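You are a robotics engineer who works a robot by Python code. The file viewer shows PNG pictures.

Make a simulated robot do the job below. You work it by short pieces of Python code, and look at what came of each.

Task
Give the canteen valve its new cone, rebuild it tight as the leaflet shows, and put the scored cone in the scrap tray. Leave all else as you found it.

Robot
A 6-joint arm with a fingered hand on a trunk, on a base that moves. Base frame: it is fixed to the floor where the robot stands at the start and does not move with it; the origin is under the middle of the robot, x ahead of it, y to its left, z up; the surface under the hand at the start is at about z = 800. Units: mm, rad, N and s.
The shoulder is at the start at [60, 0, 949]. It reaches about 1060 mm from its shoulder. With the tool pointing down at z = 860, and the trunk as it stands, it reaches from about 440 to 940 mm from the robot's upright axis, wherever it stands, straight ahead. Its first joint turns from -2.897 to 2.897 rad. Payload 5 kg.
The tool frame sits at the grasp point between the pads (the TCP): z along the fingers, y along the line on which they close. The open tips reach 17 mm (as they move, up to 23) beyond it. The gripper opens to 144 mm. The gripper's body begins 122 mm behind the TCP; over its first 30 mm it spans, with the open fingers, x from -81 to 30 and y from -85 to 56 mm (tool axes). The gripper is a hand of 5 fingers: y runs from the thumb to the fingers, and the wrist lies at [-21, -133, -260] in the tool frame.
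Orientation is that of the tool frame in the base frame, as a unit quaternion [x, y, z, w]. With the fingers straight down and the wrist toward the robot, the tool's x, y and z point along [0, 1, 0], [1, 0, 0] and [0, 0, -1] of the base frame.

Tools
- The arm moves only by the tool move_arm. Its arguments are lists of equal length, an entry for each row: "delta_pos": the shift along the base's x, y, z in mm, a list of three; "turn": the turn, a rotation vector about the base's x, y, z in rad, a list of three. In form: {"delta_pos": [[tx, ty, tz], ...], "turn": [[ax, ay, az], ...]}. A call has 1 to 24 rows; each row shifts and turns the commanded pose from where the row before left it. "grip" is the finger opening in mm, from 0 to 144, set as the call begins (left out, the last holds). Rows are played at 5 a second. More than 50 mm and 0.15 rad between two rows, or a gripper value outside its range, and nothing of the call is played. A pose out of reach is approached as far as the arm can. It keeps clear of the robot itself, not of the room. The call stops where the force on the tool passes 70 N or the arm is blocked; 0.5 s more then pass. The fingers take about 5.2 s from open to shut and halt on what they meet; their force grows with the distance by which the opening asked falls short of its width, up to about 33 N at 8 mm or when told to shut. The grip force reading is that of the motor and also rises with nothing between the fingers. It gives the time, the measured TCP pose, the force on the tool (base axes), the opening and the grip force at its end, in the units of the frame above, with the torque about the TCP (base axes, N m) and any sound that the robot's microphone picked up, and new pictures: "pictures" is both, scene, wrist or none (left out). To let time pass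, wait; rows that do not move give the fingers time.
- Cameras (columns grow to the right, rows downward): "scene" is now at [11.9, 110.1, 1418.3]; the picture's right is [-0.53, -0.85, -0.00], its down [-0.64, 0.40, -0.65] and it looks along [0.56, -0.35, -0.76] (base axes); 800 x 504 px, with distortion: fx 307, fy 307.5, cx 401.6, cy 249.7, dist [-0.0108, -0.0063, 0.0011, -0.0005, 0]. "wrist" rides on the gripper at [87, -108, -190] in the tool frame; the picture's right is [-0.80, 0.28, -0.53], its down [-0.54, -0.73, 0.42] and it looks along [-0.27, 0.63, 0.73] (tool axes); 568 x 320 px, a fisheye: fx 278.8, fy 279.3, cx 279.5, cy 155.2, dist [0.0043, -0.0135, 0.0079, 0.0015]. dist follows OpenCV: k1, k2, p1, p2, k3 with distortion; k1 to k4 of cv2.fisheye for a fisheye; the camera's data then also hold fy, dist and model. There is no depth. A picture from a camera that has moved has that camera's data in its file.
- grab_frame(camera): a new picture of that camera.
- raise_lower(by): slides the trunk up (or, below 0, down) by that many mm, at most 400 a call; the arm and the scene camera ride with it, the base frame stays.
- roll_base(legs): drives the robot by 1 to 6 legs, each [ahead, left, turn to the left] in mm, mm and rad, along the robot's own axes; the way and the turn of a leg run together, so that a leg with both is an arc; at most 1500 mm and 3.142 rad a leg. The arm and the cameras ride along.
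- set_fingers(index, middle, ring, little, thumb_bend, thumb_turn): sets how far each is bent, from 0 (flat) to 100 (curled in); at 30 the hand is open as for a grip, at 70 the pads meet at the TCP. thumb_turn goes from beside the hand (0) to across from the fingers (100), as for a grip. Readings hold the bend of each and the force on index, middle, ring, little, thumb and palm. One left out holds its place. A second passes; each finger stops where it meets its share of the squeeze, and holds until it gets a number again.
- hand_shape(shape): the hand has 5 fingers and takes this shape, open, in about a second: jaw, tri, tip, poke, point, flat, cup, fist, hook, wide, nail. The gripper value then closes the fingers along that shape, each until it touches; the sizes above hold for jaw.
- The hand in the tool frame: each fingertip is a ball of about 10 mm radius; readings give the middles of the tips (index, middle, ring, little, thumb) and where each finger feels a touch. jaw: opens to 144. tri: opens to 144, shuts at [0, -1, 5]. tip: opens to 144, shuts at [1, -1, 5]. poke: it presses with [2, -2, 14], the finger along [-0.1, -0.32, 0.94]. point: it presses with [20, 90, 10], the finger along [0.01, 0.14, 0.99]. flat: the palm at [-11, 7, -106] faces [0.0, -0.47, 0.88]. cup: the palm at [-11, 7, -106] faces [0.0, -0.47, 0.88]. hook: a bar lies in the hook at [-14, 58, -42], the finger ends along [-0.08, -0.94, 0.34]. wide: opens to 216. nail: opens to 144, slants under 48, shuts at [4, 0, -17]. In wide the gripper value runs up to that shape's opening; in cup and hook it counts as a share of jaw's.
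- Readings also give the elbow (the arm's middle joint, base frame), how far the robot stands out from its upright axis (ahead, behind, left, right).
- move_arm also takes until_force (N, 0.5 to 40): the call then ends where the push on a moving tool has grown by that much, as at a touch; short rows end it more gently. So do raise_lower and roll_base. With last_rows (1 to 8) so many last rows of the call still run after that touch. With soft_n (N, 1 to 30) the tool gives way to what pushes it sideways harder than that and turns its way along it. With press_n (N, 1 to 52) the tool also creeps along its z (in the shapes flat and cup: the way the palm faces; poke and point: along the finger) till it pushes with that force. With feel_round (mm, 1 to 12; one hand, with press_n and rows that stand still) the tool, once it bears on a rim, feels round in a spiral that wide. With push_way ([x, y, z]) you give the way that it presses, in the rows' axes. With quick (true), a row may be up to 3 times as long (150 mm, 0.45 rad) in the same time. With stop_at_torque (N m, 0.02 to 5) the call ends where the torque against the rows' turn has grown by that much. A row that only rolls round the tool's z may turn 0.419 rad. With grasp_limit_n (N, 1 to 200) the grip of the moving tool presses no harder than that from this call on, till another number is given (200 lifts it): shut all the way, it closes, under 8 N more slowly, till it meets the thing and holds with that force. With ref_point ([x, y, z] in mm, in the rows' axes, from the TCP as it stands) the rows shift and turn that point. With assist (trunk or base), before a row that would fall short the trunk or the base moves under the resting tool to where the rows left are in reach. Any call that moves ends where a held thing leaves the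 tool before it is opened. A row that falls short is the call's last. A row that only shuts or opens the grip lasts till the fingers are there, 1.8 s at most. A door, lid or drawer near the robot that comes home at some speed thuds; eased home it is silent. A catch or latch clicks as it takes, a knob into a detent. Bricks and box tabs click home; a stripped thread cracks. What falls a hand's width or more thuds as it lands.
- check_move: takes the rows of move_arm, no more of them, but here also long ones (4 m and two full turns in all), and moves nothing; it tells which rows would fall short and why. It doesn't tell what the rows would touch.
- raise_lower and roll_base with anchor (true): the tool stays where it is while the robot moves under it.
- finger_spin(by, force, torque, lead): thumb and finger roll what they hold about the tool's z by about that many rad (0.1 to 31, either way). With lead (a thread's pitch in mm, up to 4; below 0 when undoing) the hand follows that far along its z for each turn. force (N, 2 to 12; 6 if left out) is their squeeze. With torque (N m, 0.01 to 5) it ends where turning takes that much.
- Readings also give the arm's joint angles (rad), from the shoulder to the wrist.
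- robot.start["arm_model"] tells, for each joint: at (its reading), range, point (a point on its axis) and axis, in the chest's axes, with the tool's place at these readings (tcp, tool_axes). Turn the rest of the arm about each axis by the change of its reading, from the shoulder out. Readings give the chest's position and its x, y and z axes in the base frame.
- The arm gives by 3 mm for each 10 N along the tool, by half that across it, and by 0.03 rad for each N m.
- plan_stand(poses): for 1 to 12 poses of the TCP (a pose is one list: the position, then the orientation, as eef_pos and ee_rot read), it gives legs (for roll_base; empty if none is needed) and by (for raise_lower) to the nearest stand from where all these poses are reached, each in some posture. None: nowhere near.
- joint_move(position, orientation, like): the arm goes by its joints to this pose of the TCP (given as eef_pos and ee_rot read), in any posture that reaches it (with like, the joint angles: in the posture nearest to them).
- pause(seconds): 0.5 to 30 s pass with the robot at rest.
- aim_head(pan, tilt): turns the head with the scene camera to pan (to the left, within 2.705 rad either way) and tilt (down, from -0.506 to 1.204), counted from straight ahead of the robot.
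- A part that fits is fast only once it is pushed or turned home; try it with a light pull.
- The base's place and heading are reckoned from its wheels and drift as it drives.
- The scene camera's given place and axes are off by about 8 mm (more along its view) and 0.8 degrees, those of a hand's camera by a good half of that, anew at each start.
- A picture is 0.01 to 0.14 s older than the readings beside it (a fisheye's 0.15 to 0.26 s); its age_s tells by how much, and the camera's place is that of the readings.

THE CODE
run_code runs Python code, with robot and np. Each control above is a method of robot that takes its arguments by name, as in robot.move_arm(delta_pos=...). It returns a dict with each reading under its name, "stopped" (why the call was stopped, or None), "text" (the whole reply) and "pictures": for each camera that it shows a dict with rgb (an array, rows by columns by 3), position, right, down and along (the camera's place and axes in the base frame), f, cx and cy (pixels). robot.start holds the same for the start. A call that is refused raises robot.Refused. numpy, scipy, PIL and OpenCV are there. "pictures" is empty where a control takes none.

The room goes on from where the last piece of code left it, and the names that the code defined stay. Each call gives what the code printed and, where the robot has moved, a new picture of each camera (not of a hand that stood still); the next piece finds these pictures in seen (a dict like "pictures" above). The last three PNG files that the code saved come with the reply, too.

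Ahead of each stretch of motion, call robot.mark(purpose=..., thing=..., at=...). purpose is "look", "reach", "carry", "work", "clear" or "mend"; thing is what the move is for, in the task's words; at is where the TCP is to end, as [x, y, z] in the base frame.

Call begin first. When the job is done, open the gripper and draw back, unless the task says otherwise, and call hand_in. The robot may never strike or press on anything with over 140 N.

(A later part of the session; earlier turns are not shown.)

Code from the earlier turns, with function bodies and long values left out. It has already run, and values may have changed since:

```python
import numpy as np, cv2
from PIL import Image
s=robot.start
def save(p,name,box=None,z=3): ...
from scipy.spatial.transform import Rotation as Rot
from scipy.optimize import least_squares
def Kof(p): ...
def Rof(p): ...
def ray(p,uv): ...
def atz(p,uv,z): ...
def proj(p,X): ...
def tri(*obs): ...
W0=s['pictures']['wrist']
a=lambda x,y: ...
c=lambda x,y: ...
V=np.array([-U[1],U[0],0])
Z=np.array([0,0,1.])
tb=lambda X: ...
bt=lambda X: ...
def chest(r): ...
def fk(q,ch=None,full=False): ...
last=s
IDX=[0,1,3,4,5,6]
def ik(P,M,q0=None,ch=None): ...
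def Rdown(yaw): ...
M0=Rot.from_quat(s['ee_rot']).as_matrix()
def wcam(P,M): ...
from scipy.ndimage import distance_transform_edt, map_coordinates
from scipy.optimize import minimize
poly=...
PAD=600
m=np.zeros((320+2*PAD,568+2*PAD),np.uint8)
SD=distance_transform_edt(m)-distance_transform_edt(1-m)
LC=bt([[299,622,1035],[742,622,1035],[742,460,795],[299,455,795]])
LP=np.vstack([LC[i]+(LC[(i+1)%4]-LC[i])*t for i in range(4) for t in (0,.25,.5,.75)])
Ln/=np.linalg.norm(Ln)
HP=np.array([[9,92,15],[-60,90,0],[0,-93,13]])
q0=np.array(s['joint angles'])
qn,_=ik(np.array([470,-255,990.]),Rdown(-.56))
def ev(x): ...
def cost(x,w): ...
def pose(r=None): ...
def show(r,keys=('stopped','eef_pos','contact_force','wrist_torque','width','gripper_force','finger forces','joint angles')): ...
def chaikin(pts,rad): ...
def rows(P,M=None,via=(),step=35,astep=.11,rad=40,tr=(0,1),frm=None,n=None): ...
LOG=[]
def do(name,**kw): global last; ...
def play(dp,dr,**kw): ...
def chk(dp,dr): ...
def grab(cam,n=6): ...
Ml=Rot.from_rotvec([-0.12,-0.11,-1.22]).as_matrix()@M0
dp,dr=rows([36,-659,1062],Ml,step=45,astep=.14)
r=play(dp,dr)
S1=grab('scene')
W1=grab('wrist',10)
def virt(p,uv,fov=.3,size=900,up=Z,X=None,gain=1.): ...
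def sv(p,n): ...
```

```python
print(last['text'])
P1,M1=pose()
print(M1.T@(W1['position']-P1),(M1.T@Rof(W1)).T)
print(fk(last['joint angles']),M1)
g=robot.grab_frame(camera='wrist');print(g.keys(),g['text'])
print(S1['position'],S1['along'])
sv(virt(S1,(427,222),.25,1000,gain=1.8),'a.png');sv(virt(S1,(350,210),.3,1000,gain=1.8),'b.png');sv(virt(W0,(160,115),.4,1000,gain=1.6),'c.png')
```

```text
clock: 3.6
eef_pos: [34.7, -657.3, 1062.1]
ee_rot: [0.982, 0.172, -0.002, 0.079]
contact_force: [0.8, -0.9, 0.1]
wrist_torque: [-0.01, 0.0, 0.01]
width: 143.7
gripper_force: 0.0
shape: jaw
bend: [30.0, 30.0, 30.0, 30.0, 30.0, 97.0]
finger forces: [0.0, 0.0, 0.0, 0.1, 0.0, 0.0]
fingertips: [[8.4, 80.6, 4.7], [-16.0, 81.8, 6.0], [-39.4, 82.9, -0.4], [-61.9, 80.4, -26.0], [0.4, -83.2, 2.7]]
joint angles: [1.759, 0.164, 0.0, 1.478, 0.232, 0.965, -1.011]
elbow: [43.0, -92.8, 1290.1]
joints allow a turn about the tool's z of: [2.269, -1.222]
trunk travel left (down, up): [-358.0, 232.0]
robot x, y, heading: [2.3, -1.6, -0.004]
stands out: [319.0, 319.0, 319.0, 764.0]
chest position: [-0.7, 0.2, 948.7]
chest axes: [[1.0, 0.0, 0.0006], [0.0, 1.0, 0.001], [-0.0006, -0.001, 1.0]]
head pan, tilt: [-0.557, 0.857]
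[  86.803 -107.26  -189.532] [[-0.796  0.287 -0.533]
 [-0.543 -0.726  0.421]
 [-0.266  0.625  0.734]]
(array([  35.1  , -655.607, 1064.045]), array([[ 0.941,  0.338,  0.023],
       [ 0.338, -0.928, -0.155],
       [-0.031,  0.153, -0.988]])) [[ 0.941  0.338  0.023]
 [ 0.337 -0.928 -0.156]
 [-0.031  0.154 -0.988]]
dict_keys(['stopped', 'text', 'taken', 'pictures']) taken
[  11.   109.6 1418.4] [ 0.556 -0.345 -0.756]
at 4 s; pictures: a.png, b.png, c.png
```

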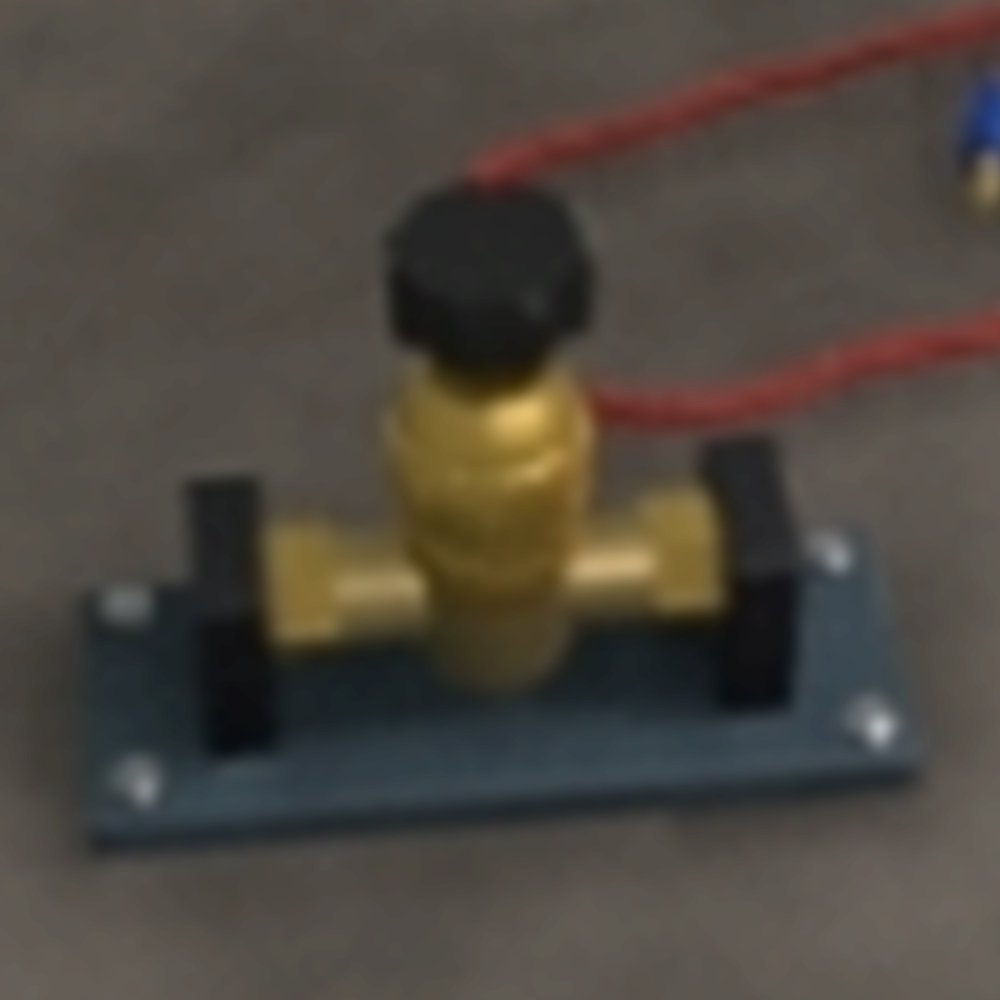

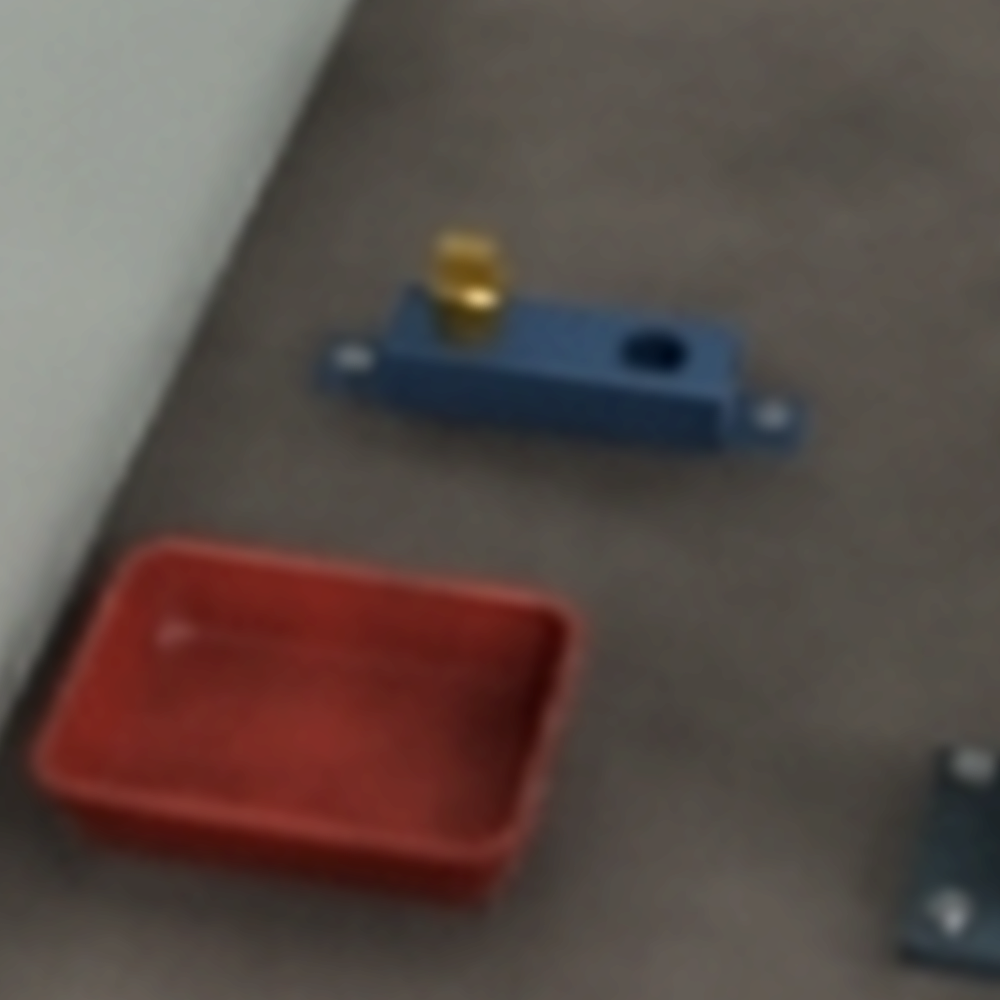

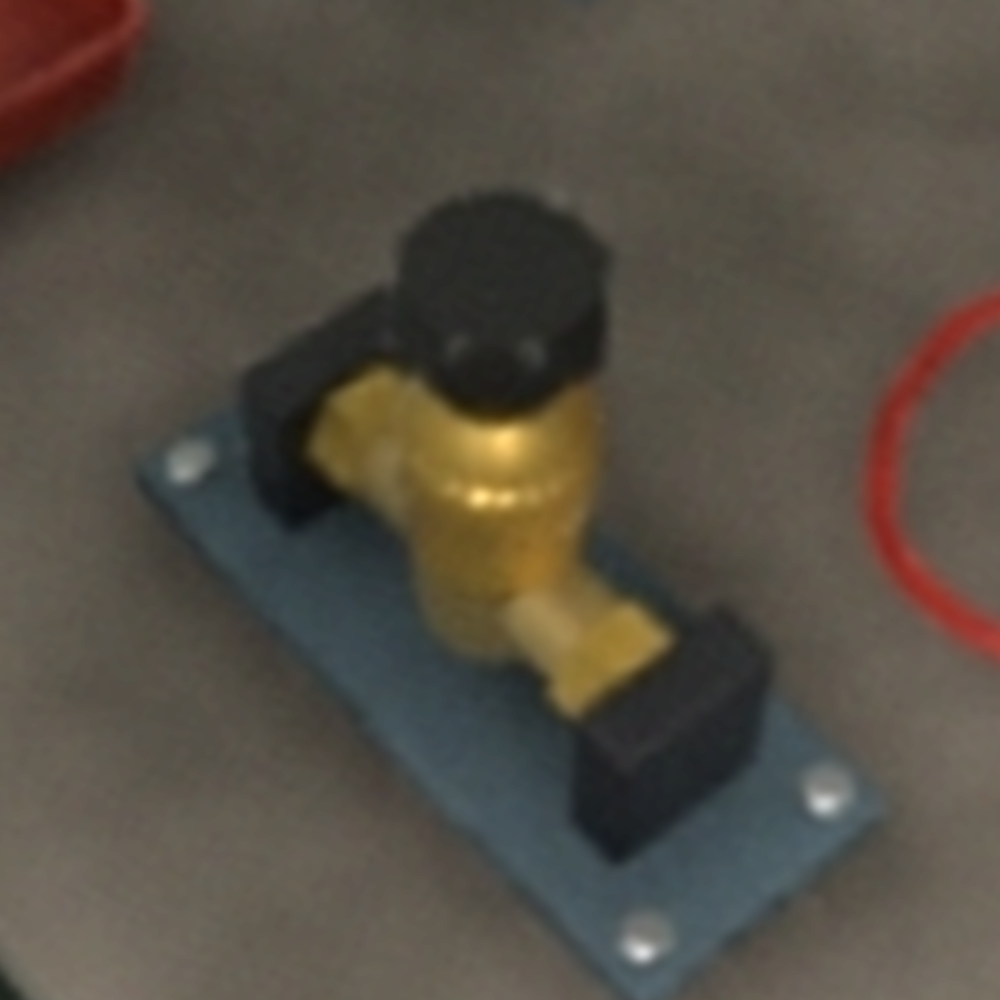

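```python
YAW=np.arctan2(V[1],V[0]);MT=Rdown(YAW)
VIEWS={}
def view(name,n=12):
    p=grab('wrist',n);p['r']=last;VIEWS[name]=p;return p
W0['r']=s;W1['r']=last;VIEWS['0']=W0;VIEWS['1']=W1
# commanded pose, tracked
CMD=[np.array([36,-659,1062.]),Ml]
def go(P,M=None,via=(),step=40,astep=.12,rad=40,tr=(0,1),n=None,tail=0,**kw):
    M=CMD[1] if M is None else M
    dp,dr=rows(P,M,via,step,astep,rad,tr,frm=tuple(CMD),n=n)
    if tail: dp=np.vstack([dp,np.zeros((tail,3))]);dr=np.vstack([dr,np.zeros((tail,3))])
    r=play(dp,dr,**kw)
    if r['stopped']: CMD[:]=[pose()[0],M]
    else: CMD[:]=[np.array(P,float),M]
    rep(r);return r
def rep(r=None):
    r=r or last;P,M=pose(r);pf,mf=fk(r['joint angles'],(np.array([0,0,948.6]),np.eye(3)))
    print('stop:',r['stopped'],'| t',r['clock'],'cmd',tb(CMD[0]).round(1),'meas',tb(P).round(1),'fk',tb(pf).round(1),'rot',tb(Rot.from_matrix(M@MT.T).as_rotvec()),'\n   F',tb(r['contact_force']).round(1),'T',tb(r['wrist_torque']).round(2),'w',r['width'],'gf',r['gripper_force'],r['finger forces'],'chest',r['chest position'])
    known=set(s.keys())|{"joints allow a turn about the tool's z of"}
    for k in r:
        if k not in known: print('   ',k,r[k])
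robot.mark(purpose='reach',thing='valve knob',at=[471,-256,912])
r=go(bt([45,500,1000]),MT,via=[bt([230,425,1052])],step=48,astep=.14,rad=150)
W2=view('2')
r=do('hand_shape',shape='tri');print(r['text'])
W2b=view('2b')
save(W2,'a.png');save(W2b,'b.png')
```

```text
stop: None | t 7.8 cmd [  45.  500. 1000.] meas [ 44.5 499.8 998.5] fk [  43.2  499.5 1000.9] rot [-0.002  0.001 -0.004] 
   F [0.  0.5 0.1] T [-0.   -0.01 -0.01] w 143.7 gf 0.1 [0.0, 0.0, 0.1, 0.0, 0.1, 0.0] chest [-0.5, 0.2, 949.7]
clock: 8.7
eef_pos: [400.7, -301.8, 998.7]
ee_rot: [0.875, 0.484, 0.0, -0.002]
contact_force: [0.0, 0.4, -0.1]
wrist_torque: [0.0, 0.0, 0.0]
width: 142.3
gripper_force: 0.1
shape: tri
bend: [31.0, 30.0, 93.0, 93.0, 31.0, 97.0]
finger forces: [0.0, 0.0, 0.0, 0.1, 0.0, 0.0]
fingertips: [[12.0, 81.0, 5.1], [-12.8, 82.4, 6.0], [-34.6, -10.9, -73.2], [-51.1, -12.5, -80.0], [0.4, -83.2, 2.7]]
joint angles: [0.855, -0.337, 0.0, 2.087, 0.01, 0.915, -0.658]
elbow: [5.7, 61.6, 1292.4]
trunk travel left (down, up): [-358.0, 232.0]
robot x, y, heading: [2.3, -1.6, -0.004]
stands out: [492.0, 319.0, 319.0, 394.0]
chest position: [-0.5, 0.2, 949.7]
chest axes: [[1.0, 0.0, -0.0001], [0.0, 1.0, 0.0001], [0.0001, -0.0001, 1.0]]
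head pan, tilt: [-0.557, 0.857]
at 9 s; pictures: scene, wrist, a.png, b.png
```

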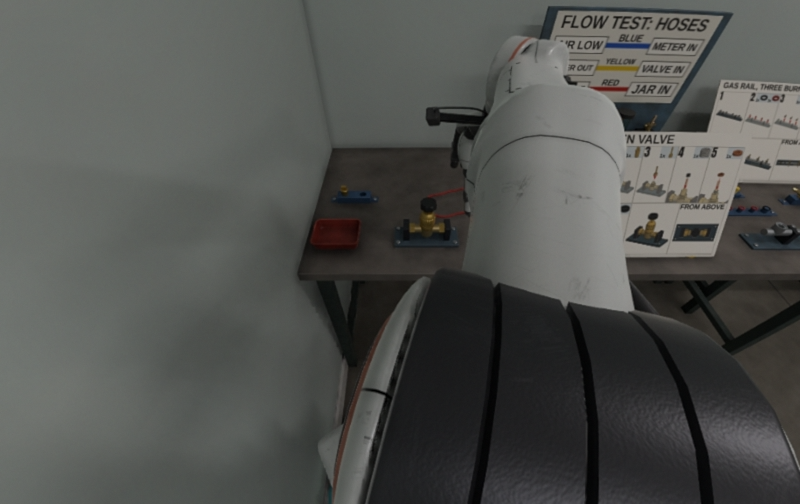

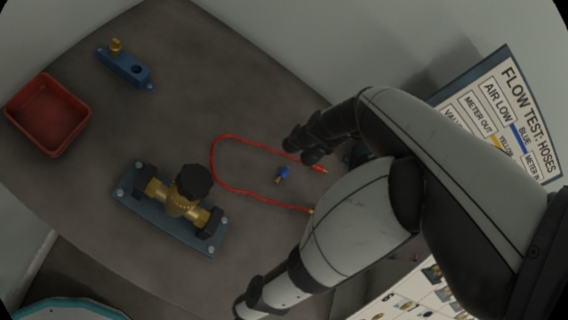

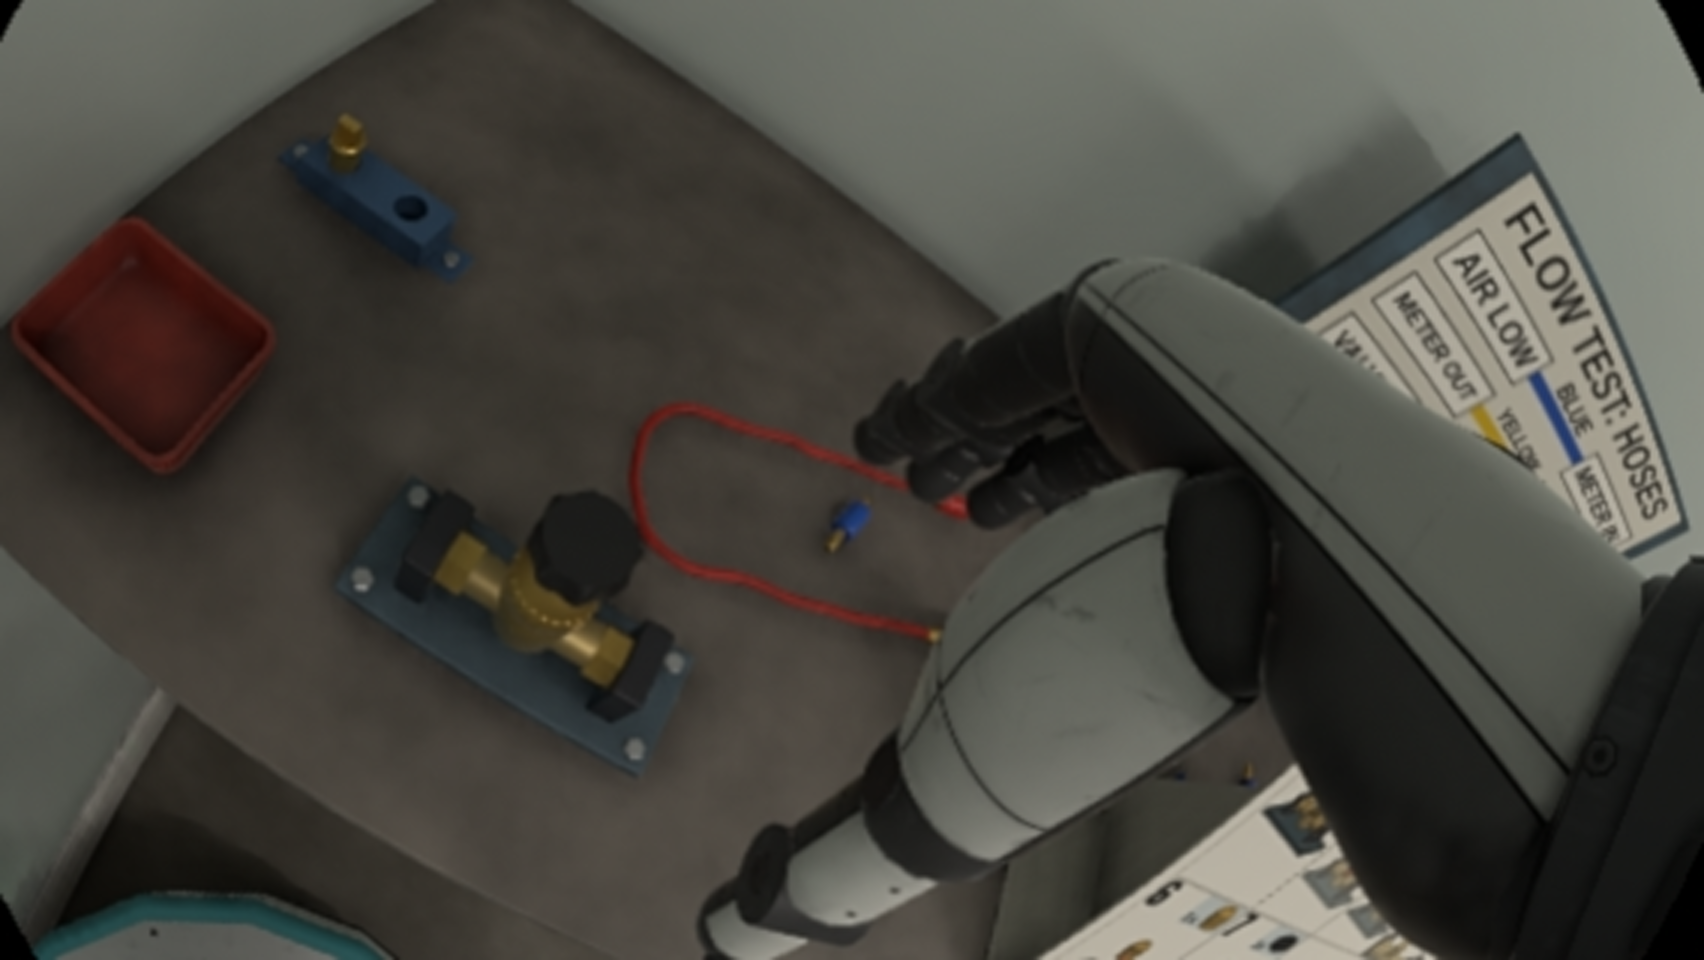

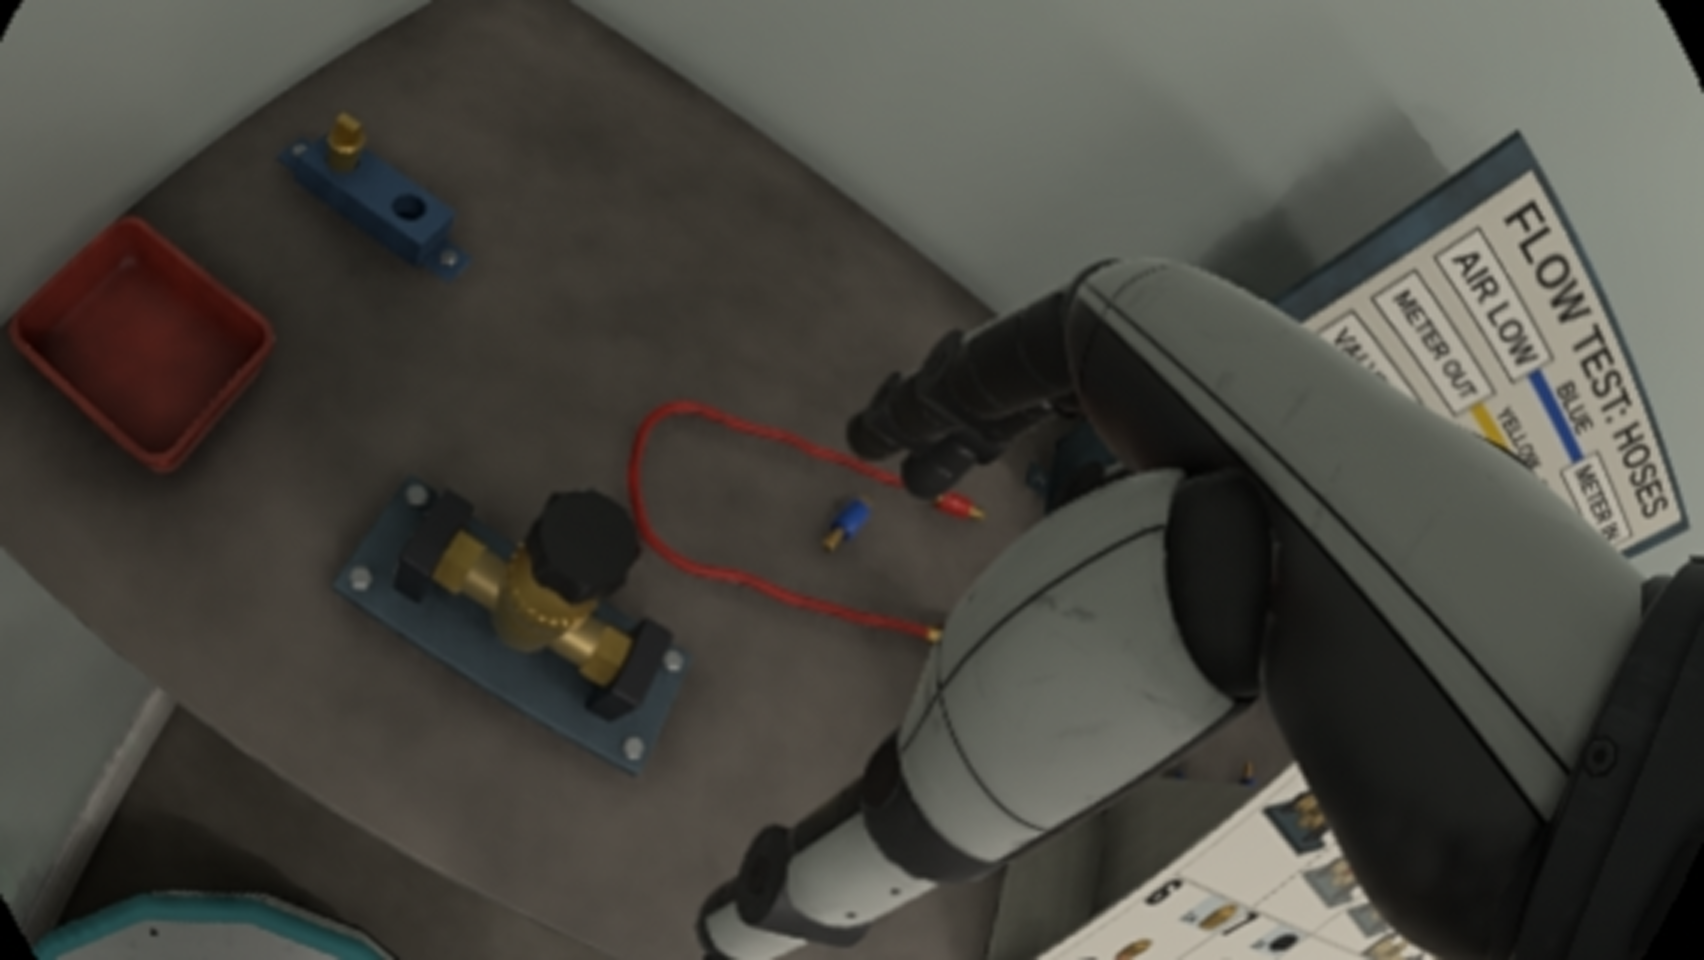

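```python
print(tb(tri((W0,c(510,270)),(W2b,c(587,538)))[0]))
for tgt in ([-31,536,955],[-31,536,1000],[-31,536,850],[-276,703,835],[130,520,815]):
    chk(*rows(bt(tgt),MT,frm=tuple(CMD)))
r=go(bt([-31,536,955]),grip=76,step=20,tail=2)
W3=view('3');print(r['fingertips'],r['stands out'])
save(W3,'a.png')
```

```text
[-22.396 527.077 923.13 ]
every row is in reach
fingertips at the last pose, as now bent (base frame): [[546.0, -288.0, 951.0], [534.0, -310.0, 950.0], [443.0, -279.0, 1029.0], [433.0, -292.0, 1035.0], [401.0, -212.0, 953.0]]
every row is in reach
fingertips at the last pose, as now bent (base frame): [[546.0, -288.0, 996.0], [534.0, -310.0, 995.0], [443.0, -279.0, 1074.0], [433.0, -292.0, 1080.0], [401.0, -212.0, 998.0]]
every row is in reach
fingertips at the last pose, as now bent (base frame): [[546.0, -288.0, 846.0], [534.0, -310.0, 845.0], [443.0, -279.0, 924.0], [433.0, -292.0, 931.0], [400.0, -212.0, 848.0]]
every row is in reach
fingertips at the last pose, as now bent (base frame): [[817.0, -168.0, 831.0], [805.0, -190.0, 830.0], [714.0, -160.0, 909.0], [704.0, -172.0, 915.0], [672.0, -92.0, 833.0]]
every row is in reach
fingertips at the last pose, as now bent (base frame): [[447.0, -416.0, 810.0], [435.0, -438.0, 809.0], [344.0, -408.0, 888.0], [334.0, -420.0, 895.0], [302.0, -340.0, 812.0]]
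stop: None | t 10.9 cmd [-31. 536. 955.] meas [-31.6 535.1 955.1] fk [-32.3 534.8 956.1] rot [ 0.     0.    -0.001] 
   F [-0.8  0.7 -0.1] T [ 0.01 -0.   -0.02] w 75.1 gf 0.0 [0.1, 0.0, 0.0, 0.1, 0.0, 0.0] chest [-0.3, 0.2, 949.7]
    mean force [0.32, -0.17, -0.32]
[[11.6, 48.7, 5.4], [-12.1, 48.2, 4.7], [-35.0, -9.8, -78.3], [-50.9, -11.7, -87.4], [-0.5, -49.3, 3.2]] [552.0, 319.0, 319.0, 349.0]
at 11 s; pictures: scene, wrist, a.png
```

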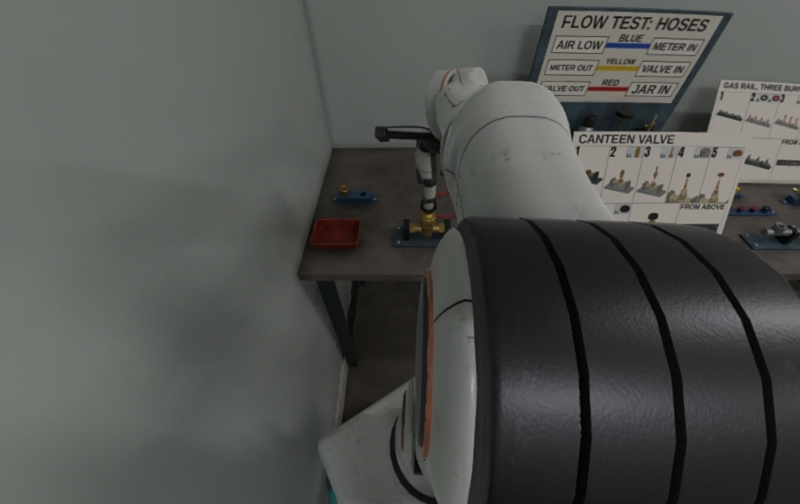

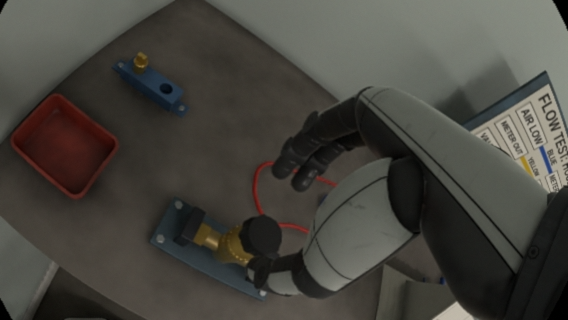

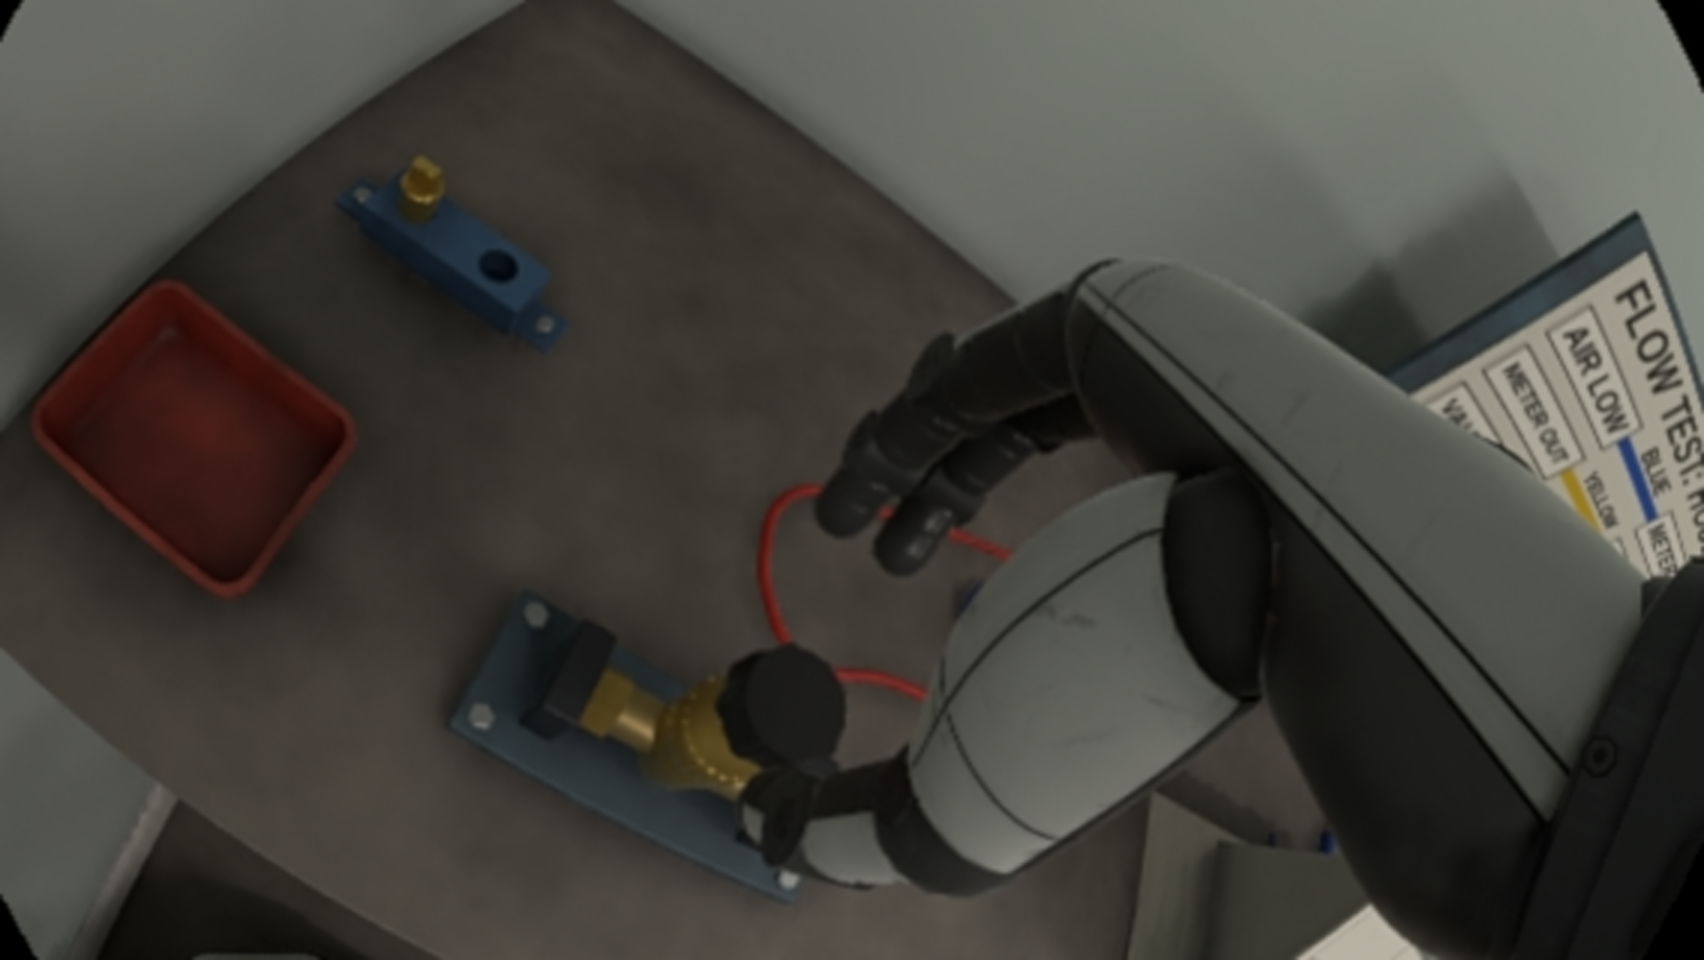

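```python
def blob(p,uv,rad=6,dark=False,fr=.35,ch=0):
    z=6;x0,y0=int(round(uv[0]))-rad,int(round(uv[1]))-rad
    im=p['rgb'][y0:y0+2*rad+1,x0:x0+2*rad+1,ch].astype(np.float32)
    im=cv2.resize(im,None,fx=z,fy=z,interpolation=cv2.INTER_CUBIC)
    if dark: im=-im
    yy,xx=np.mgrid[:im.shape[0],:im.shape[1]];cx,cy=(uv[0]-x0+.5)*z-.5,(uv[1]-y0+.5)*z-.5
    for it in range(4):
        d=np.hypot(xx-cx,yy-cy)/z
        bg=np.median(im[(d>rad*.75)&(d<rad)]);fg=np.percentile(im[d<rad*.45],40)
        w=np.clip((im-bg)/(fg-bg),0,1);w=np.clip((w-.3)/.4,0,1)*(d<rad*.8)
        cx,cy=(w*xx).sum()/w.sum(),(w*yy).sum()/w.sum()
    return np.array([(cx+.5)/z-.5+x0,(cy+.5)/z-.5+y0])
OBS={}
OBS['0']=dict(sNL=blob(W0,c(388,297),5),sNR=blob(W0,c(480,506),5),sFR=blob(W0,c(553,478),5),hR=blob(W0,c(579,181),3),hole=blob(W0,c(569,133),6,True,ch=2),tNL=c(188,85),tFL=c(750,41),bTL=c(1512,306),pTL=c(1524,347),lBL=c(633,932),blue=blob(W0,c(775,495),9,ch=2),h1t=c(904,571),h2c=blob(W0,c(792,617),4))
OBS['2b']=dict(sFL=blob(W2b,c(416,495)),sNL=blob(W2b,c(360,578)),sNR=blob(W2b,c(633,748)),sFR=blob(W2b,c(673,661)),hL=blob(W2b,c(299,150),4),hR=blob(W2b,c(449,259),4),hole=blob(W2b,c(409,207),8,True,ch=2),bTL=c(1518,131),pTL=c(1532,171),blue=blob(W2b,c(852,517),9,ch=2),h1t=c(981,516))
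OBS['3']=dict(sFL=blob(W3,c(535,614),7),sNL=blob(W3,c(481,716),7),hL=blob(W3,c(362,194),5),hR=blob(W3,c(545,325),5),hole=blob(W3,c(498,266),9,True,ch=2),bTL=c(1637,212),pTL=c(1648,252))
OBS['1']=dict(lBL=((79+.5)/4-.5,(945+.5)/4-.5))
def sheet(items,name,h=12,z=8):
    t=[]
    for p,uv,lab in items:
        im=cv2.getRectSubPix(p['rgb'],(2*h+1,2*h+1),(float(uv[0]),float(uv[1])))
        im=np.clip(cv2.resize(im,None,fx=z,fy=z,interpolation=cv2.INTER_CUBIC)*1.7,0,255).astype(np.uint8);m_=im.shape[0]//2
        cv2.drawMarker(im,(m_,m_),(0,255,0),cv2.MARKER_CROSS,14,1);cv2.putText(im,lab,(3,14),0,.5,(255,255,0));t.append(im)
    while len(t)%7: t.append(t[0]*0)
    sv(np.vstack([np.hstack(t[i:i+7]) for i in range(0,len(t),7)]),name)
sheet([(VIEWS[v],uv,v+k) for v in OBS for k,uv in OBS[v].items()],'a.png')
def tipsov(p,cp,cr,box=(220,120,360,320),z=6,gain=2.):
    cam=dict(p);cam.update(position=cp,right=cr[:,0],down=cr[:,1],along=cr[:,2])
    im=np.clip(cv2.resize(p['rgb'][box[1]:box[3],box[0]:box[2]],None,fx=z,fy=z,interpolation=cv2.INTER_CUBIC)*gain,0,255).astype(np.uint8)
    for i in (0,1,2,4):
        X=np.array(p['r']['fingertips'][i]);uv=proj(cam,X);rr=279*10/np.linalg.norm(X-cp)
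        cv2.circle(im,tuple(((uv-box[:2]+.5)*z-.5).round().astype(int).tolist()),int(rr*z),(0,255,0),1)
    return im
CP=np.array([87,-108,-190.]);CR=Rot.from_matrix([pose(p['r'])[1].T@Rof(p) for p in VIEWS.values()]).mean().as_matrix()
print([pose(p['r'])[1].T@(p['position']-pose(p['r'])[0]) for p in VIEWS.values()])
sv(np.hstack([tipsov(W2,CP,CR),tipsov(W3,CP,CR)]),'b.png')
```

```text
[array([  86.368, -109.1  , -188.245]), array([  86.803, -107.26 , -189.532]), array([  85.109, -108.268, -190.228]), array([  85.706, -108.505, -189.756]), array([  85.715, -106.717, -189.4  ])]
at 11 s; pictures: a.png, b.png
```

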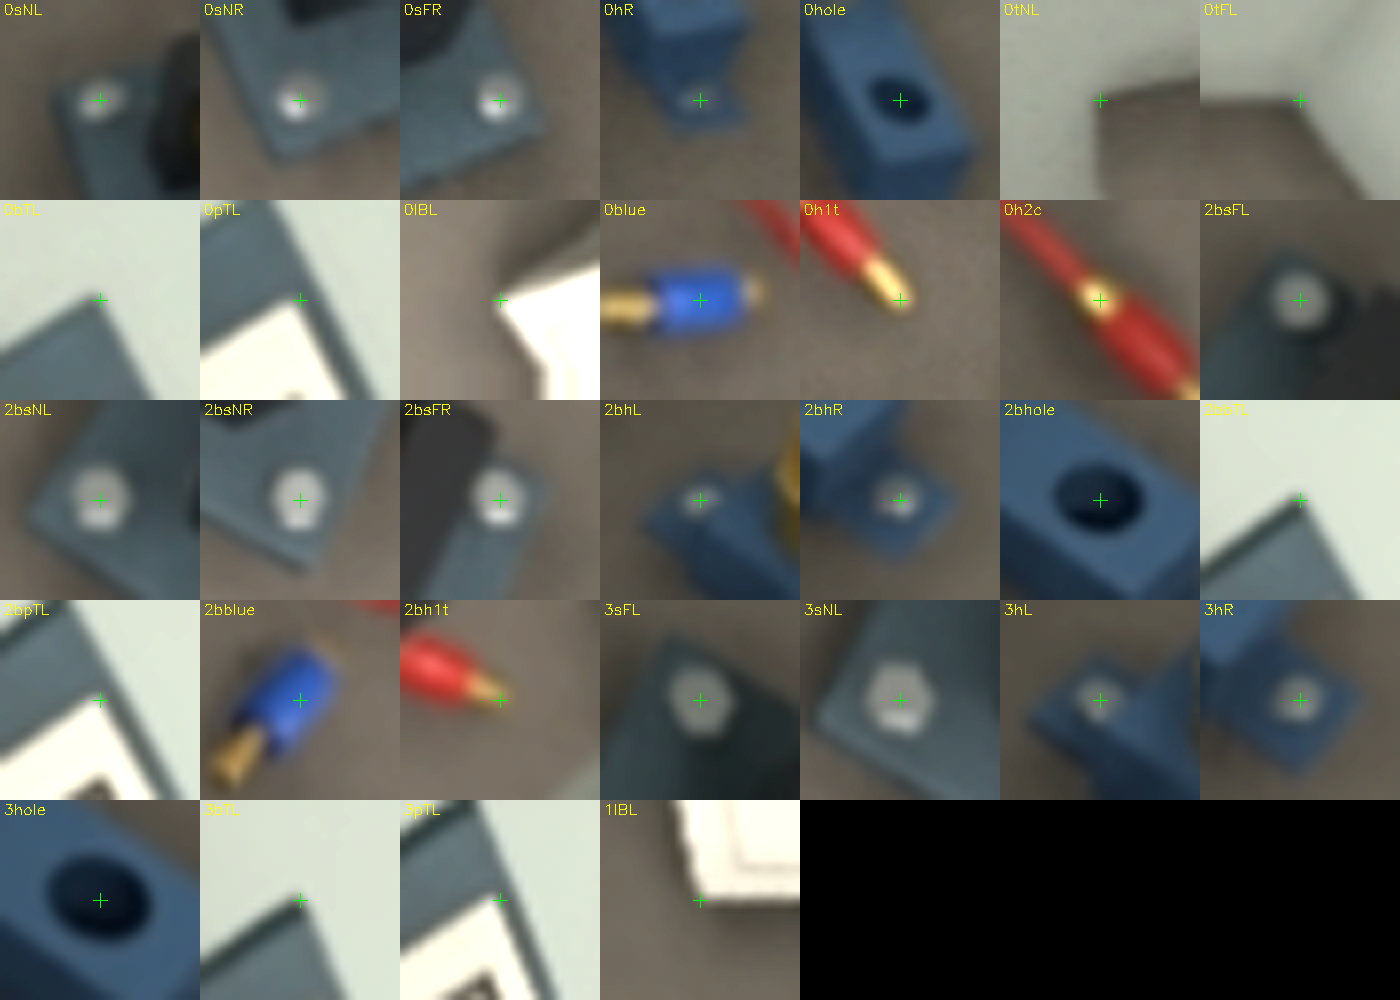

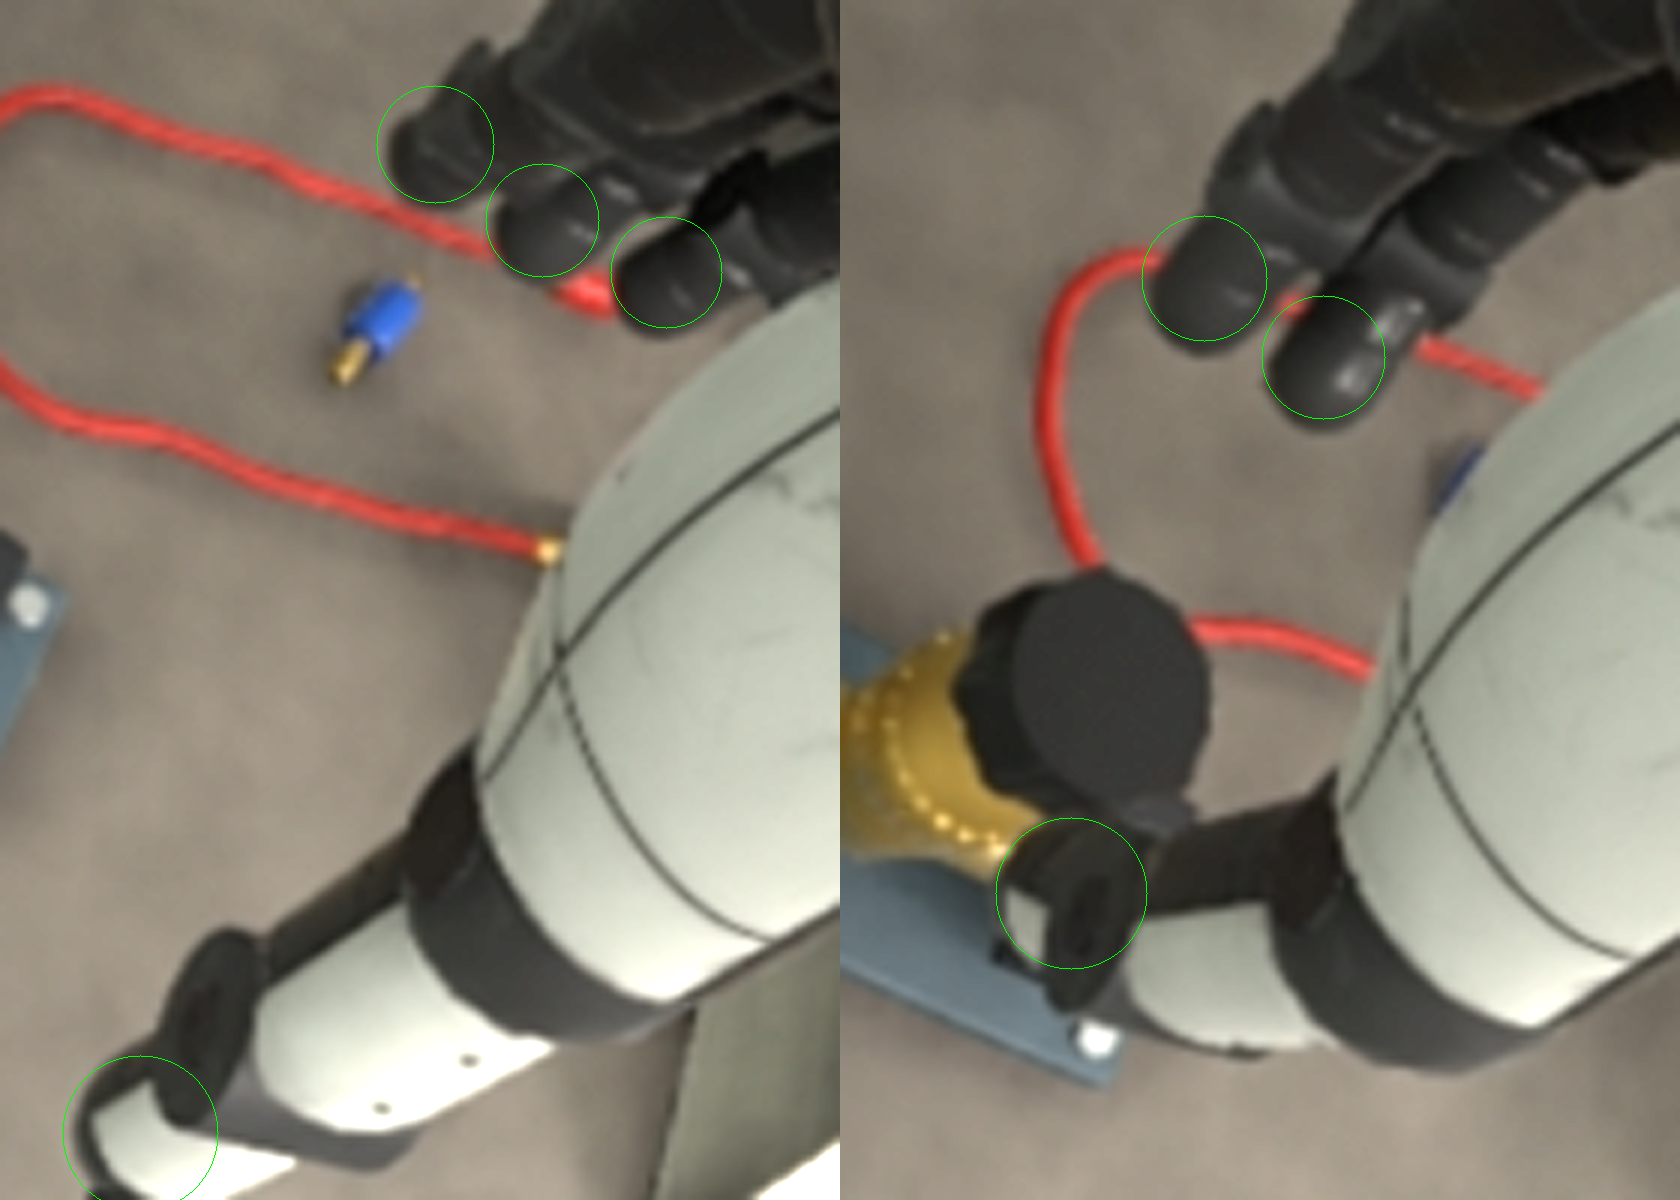

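```python
OBS['0']['bTL']=np.array(OBS['0']['bTL'])+[-.3,-.8];OBS['0']['pTL']=np.array(OBS['0']['pTL'])+[-.8,0]
OBS['2b']['pTL']=np.array(OBS['2b']['pTL'])+[0,-.7];OBS['3']['pTL']=np.array(OBS['3']['pTL'])+[0,-.7];OBS['3']['bTL']=np.array(OBS['3']['bTL'])+[0,-.9];OBS['2b']['bTL']=np.array(OBS['2b']['bTL'])+[.2,-.6]
OBS['2b']['h1t']=np.array(OBS['2b']['h1t'])+[0,-.4];OBS['2b']['h2c']=c(934,635)
b6=lambda x,y:(220+(x+.5)/6-.5,120+(y+.5)/6-.5)
TIPS=[(W2['r']['fingertips'][0],b6(444,154),.6),(W2['r']['fingertips'][1],b6(548,232),.6),(W2['r']['fingertips'][2],b6(666,286),.8),(W2['r']['fingertips'][4],b6(152,1138),1.5),(W3['r']['fingertips'][0],b6(368,296),.6),(W3['r']['fingertips'][1],b6(485,374),.6),(W3['r']['fingertips'][4],b6(234,900),1.5)]
va=virt(S1,(427,222),.25,1000);vb=virt(S1,(350,210),.3,1000);vc=virt(W0,(160,115),.4,1000)
back=lambda p,v,uv:proj(p,p['position']+100*ray(v,uv))
SOBS=dict(sFL=back(S1,va,(125,605)),sNL=back(S1,va,(137,780)),sNR=back(S1,va,(871,721)),sFR=back(S1,va,(826,551)),hL=back(S1,vb,(351,357)),hR=back(S1,vb,(771,413)),hole=back(S1,vb,(655,352)),tNL=a(105,805),tFL=a(314,50),knob=back(S1,va,(490,250)))
OBS['0']['knob']=back(W0,vc,(503,266));OBS['3']['knob']=b6(272,688)
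def campose(cp,cr,P,M):
    p={k:W0[k] for k in ('f','fy','cx','cy','dist','model')};R=M@cr;p.update(position=P+M@cp,right=R[:,0],down=R[:,1],along=R[:,2]);return p
CP0=np.array([86.7,-108,-189.7]);CR0=CR.copy()
def prior(p):
    P,M=pose(p['r']);M2=Rof(p)@CR0.T;Mm=Rot.from_matrix([M,M2]).mean().as_matrix()
    return (P+p['position']-Mm@CP0)/2,Mm
ex=lambda v:Rot.from_rotvec(v).as_matrix()
PTS={}
EXTRA=[]
def BA(verbose=True):
    global CP,CR,SC
    vs=list(OBS);names=sorted({k for v in vs for k in OBS[v]})
    for k in names:
        if k not in PTS: PTS[k]=tri(*([(VIEWS[v],OBS[v][k]) for v in vs if k in OBS[v]]+([(S1,SOBS[k])] if k in SOBS else [])))[0]
    pr=[prior(VIEWS[v]) for v in vs];n0=12+6*len(vs)
    def un(x):
        cp=CP0+x[:3];cr=ex(x[3:6]/300)@CR0;sc=dict(S1);R=ex(x[9:12]/300)@Rof(S1);sc.update(position=S1['position']+x[6:9],right=R[:,0],down=R[:,1],along=R[:,2])
        po=[(pr[i][0]+x[12+6*i:15+6*i],ex(x[15+6*i:18+6*i]/300)@pr[i][1]) for i in range(len(vs))]
        return cp,cr,sc,po,{k:x[n0+3*i:n0+3*i+3] for i,k in enumerate(names)}
    def f(x,pr_=False):
        cp,cr,sc,po,X=un(x);o=[x[:3]/3.5,x[3:6]/300/.007,x[6:9]/7,x[9:12]/300/.012]
        for i,v in enumerate(vs):
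            o+=[x[12+6*i:15+6*i]/.5,x[15+6*i:18+6*i]/300/.002]
            ks=list(OBS[v]);e=proj(campose(cp,cr,*po[i]),np.array([X[k] for k in ks]))-np.array([OBS[v][k] for k in ks])
            sg=np.array([.25 if k[0]=='s' or k in('hL','hR','hole') else .6 for k in ks]);o.append((e/sg[:,None]).ravel())
            if pr_: print(v,'rms',np.sqrt((e**2).mean()).round(2),'max',ks[np.argmax(np.abs(e).max(1))],np.abs(e).max().round(2),tb(po[i][0]).round(1),tb(Rot.from_matrix(po[i][1]@MT.T).as_rotvec()))
        ks=[k for k in SOBS if k in X];o.append(((proj(sc,np.array([X[k] for k in ks]))-np.array([SOBS[k] for k in ks]))/.35).ravel())
        tc=campose(cp,cr,np.zeros(3),np.eye(3));e=(proj(tc,np.array([t[0] for t in TIPS]))-np.array([t[1] for t in TIPS]));o.append((e/np.array([t[2] for t in TIPS])[:,None]).ravel())
        if pr_: print('tips',e.round(1).tolist())
        o.append((X['sFL']+X['sNR']-X['sNL']-X['sFR'])/.1);o.append(np.array([X['sFL'][2]-X['sNL'][2],X['sNR'][2]-X['sNL'][2],X['hL'][2]-X['hR'][2],(X['sFL']-X['sNL'])@(X['sNR']-X['sNL'])/150])/.1)
        o.append(((X['sFL']+X['sNR'])/2-X['knob'])[:2]/.5)
        for g in EXTRA: o.append(np.atleast_1d(g(X)))
        return np.concatenate(o)
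    x0=np.r_[np.zeros(n0),np.concatenate([PTS[k] for k in names])]
    r=least_squares(f,x0,loss='soft_l1',f_scale=2,max_nfev=25);cov=np.linalg.inv(r.jac.T@r.jac);sd=np.sqrt(np.diag(cov))
    CP,CR,SC,po,X=un(r.x);PTS.update(X)
    for v,p_ in zip(vs,po):
        VIEWS[v]['pose']=p_;C=campose(CP,CR,*p_);C['rgb']=VIEWS[v]['rgb'];C['pose']=p_;C['r']=VIEWS[v]['r'];CAM[v]=C
    if verbose:
        f(r.x,True);print('mount',r.x[:3],r.x[3:6]/300,sd[:3],sd[3:6]/300,'scene',r.x[6:9],r.x[9:12]/300)
        for i,k in enumerate(names): print(k,tb(X[k]).round(1),sd[n0+3*i:n0+3*i+3].round(1))
CAM={}
BA()
```

```text
0 rms 0.53 max knob 1.55 [ 203.1  482.  1063.4] [ 0.    -0.004  0.551]
2b rms 0.29 max blue 0.7 [ 45.4 499.7 999.3] [-0.003  0.001 -0.005]
3 rms 0.37 max hL 0.8 [-31.8 534.8 955. ] [-0.001  0.004 -0.001]
1 rms 0.6 max lBL 0.65 [ 540.2  376.5 1061.9] [ 0.136 -0.084 -0.665]
tips [[-0.9, 0.5], [-0.4, 0.1], [0.5, -0.4], [-0.2, 0.8], [0.1, -0.8], [0.4, -0.8], [1.0, 0.8]]
mount [ 2.323  0.567 -2.248] [-0.     0.003  0.003] [1.091 1.177 1.294] [0.004 0.003 0.003] scene [-1.161 -1.017  0.489] [-0.002  0.006 -0.006]
bTL [ 274.6  885.  1230.8] [2.5 3.2 2. ]
blue [118.8 690.7 807.1] [2.3 2.3 3.7]
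h1t [211.5 759.5 800.4] [2.6 3.3 4.2]
h2c [195.8 650.5 803.8] [1.8 2.4 3.6]
hL [-307.1  705.1  789.3] [3.6 1.7 3.9]
hR [-175.8  699.5  789.3] [2.8 1.5 3.9]
hole [-210.5  697.4  811.4] [2.7 1.4 3.4]
knob [-26.2 527.5 924.4] [0.9 1.1 1.6]
lBL [294.5 450.8 805.2] [1.8 2.  5.9]
pTL [ 297.8  874.4 1224. ] [2.4 3.3 2. ]
sFL [-101.4  553.8  810.6] [1.  1.1 1.8]
sFR [ 49.6 550.9 810.6] [0.9 1.1 1.8]
sNL [-102.3  503.3  810.6] [0.9 1.1 1.8]
sNR [ 48.8 500.5 810.6] [0.9 1.1 1.8]
tFL [-366.7 1023.9  772.8] [18.9  3.5 10.9]
tNL [-364.5  418.   782.2] [4.1 3.7 4.9]
at 11 s; pictures: none, as the robot has not moved
```

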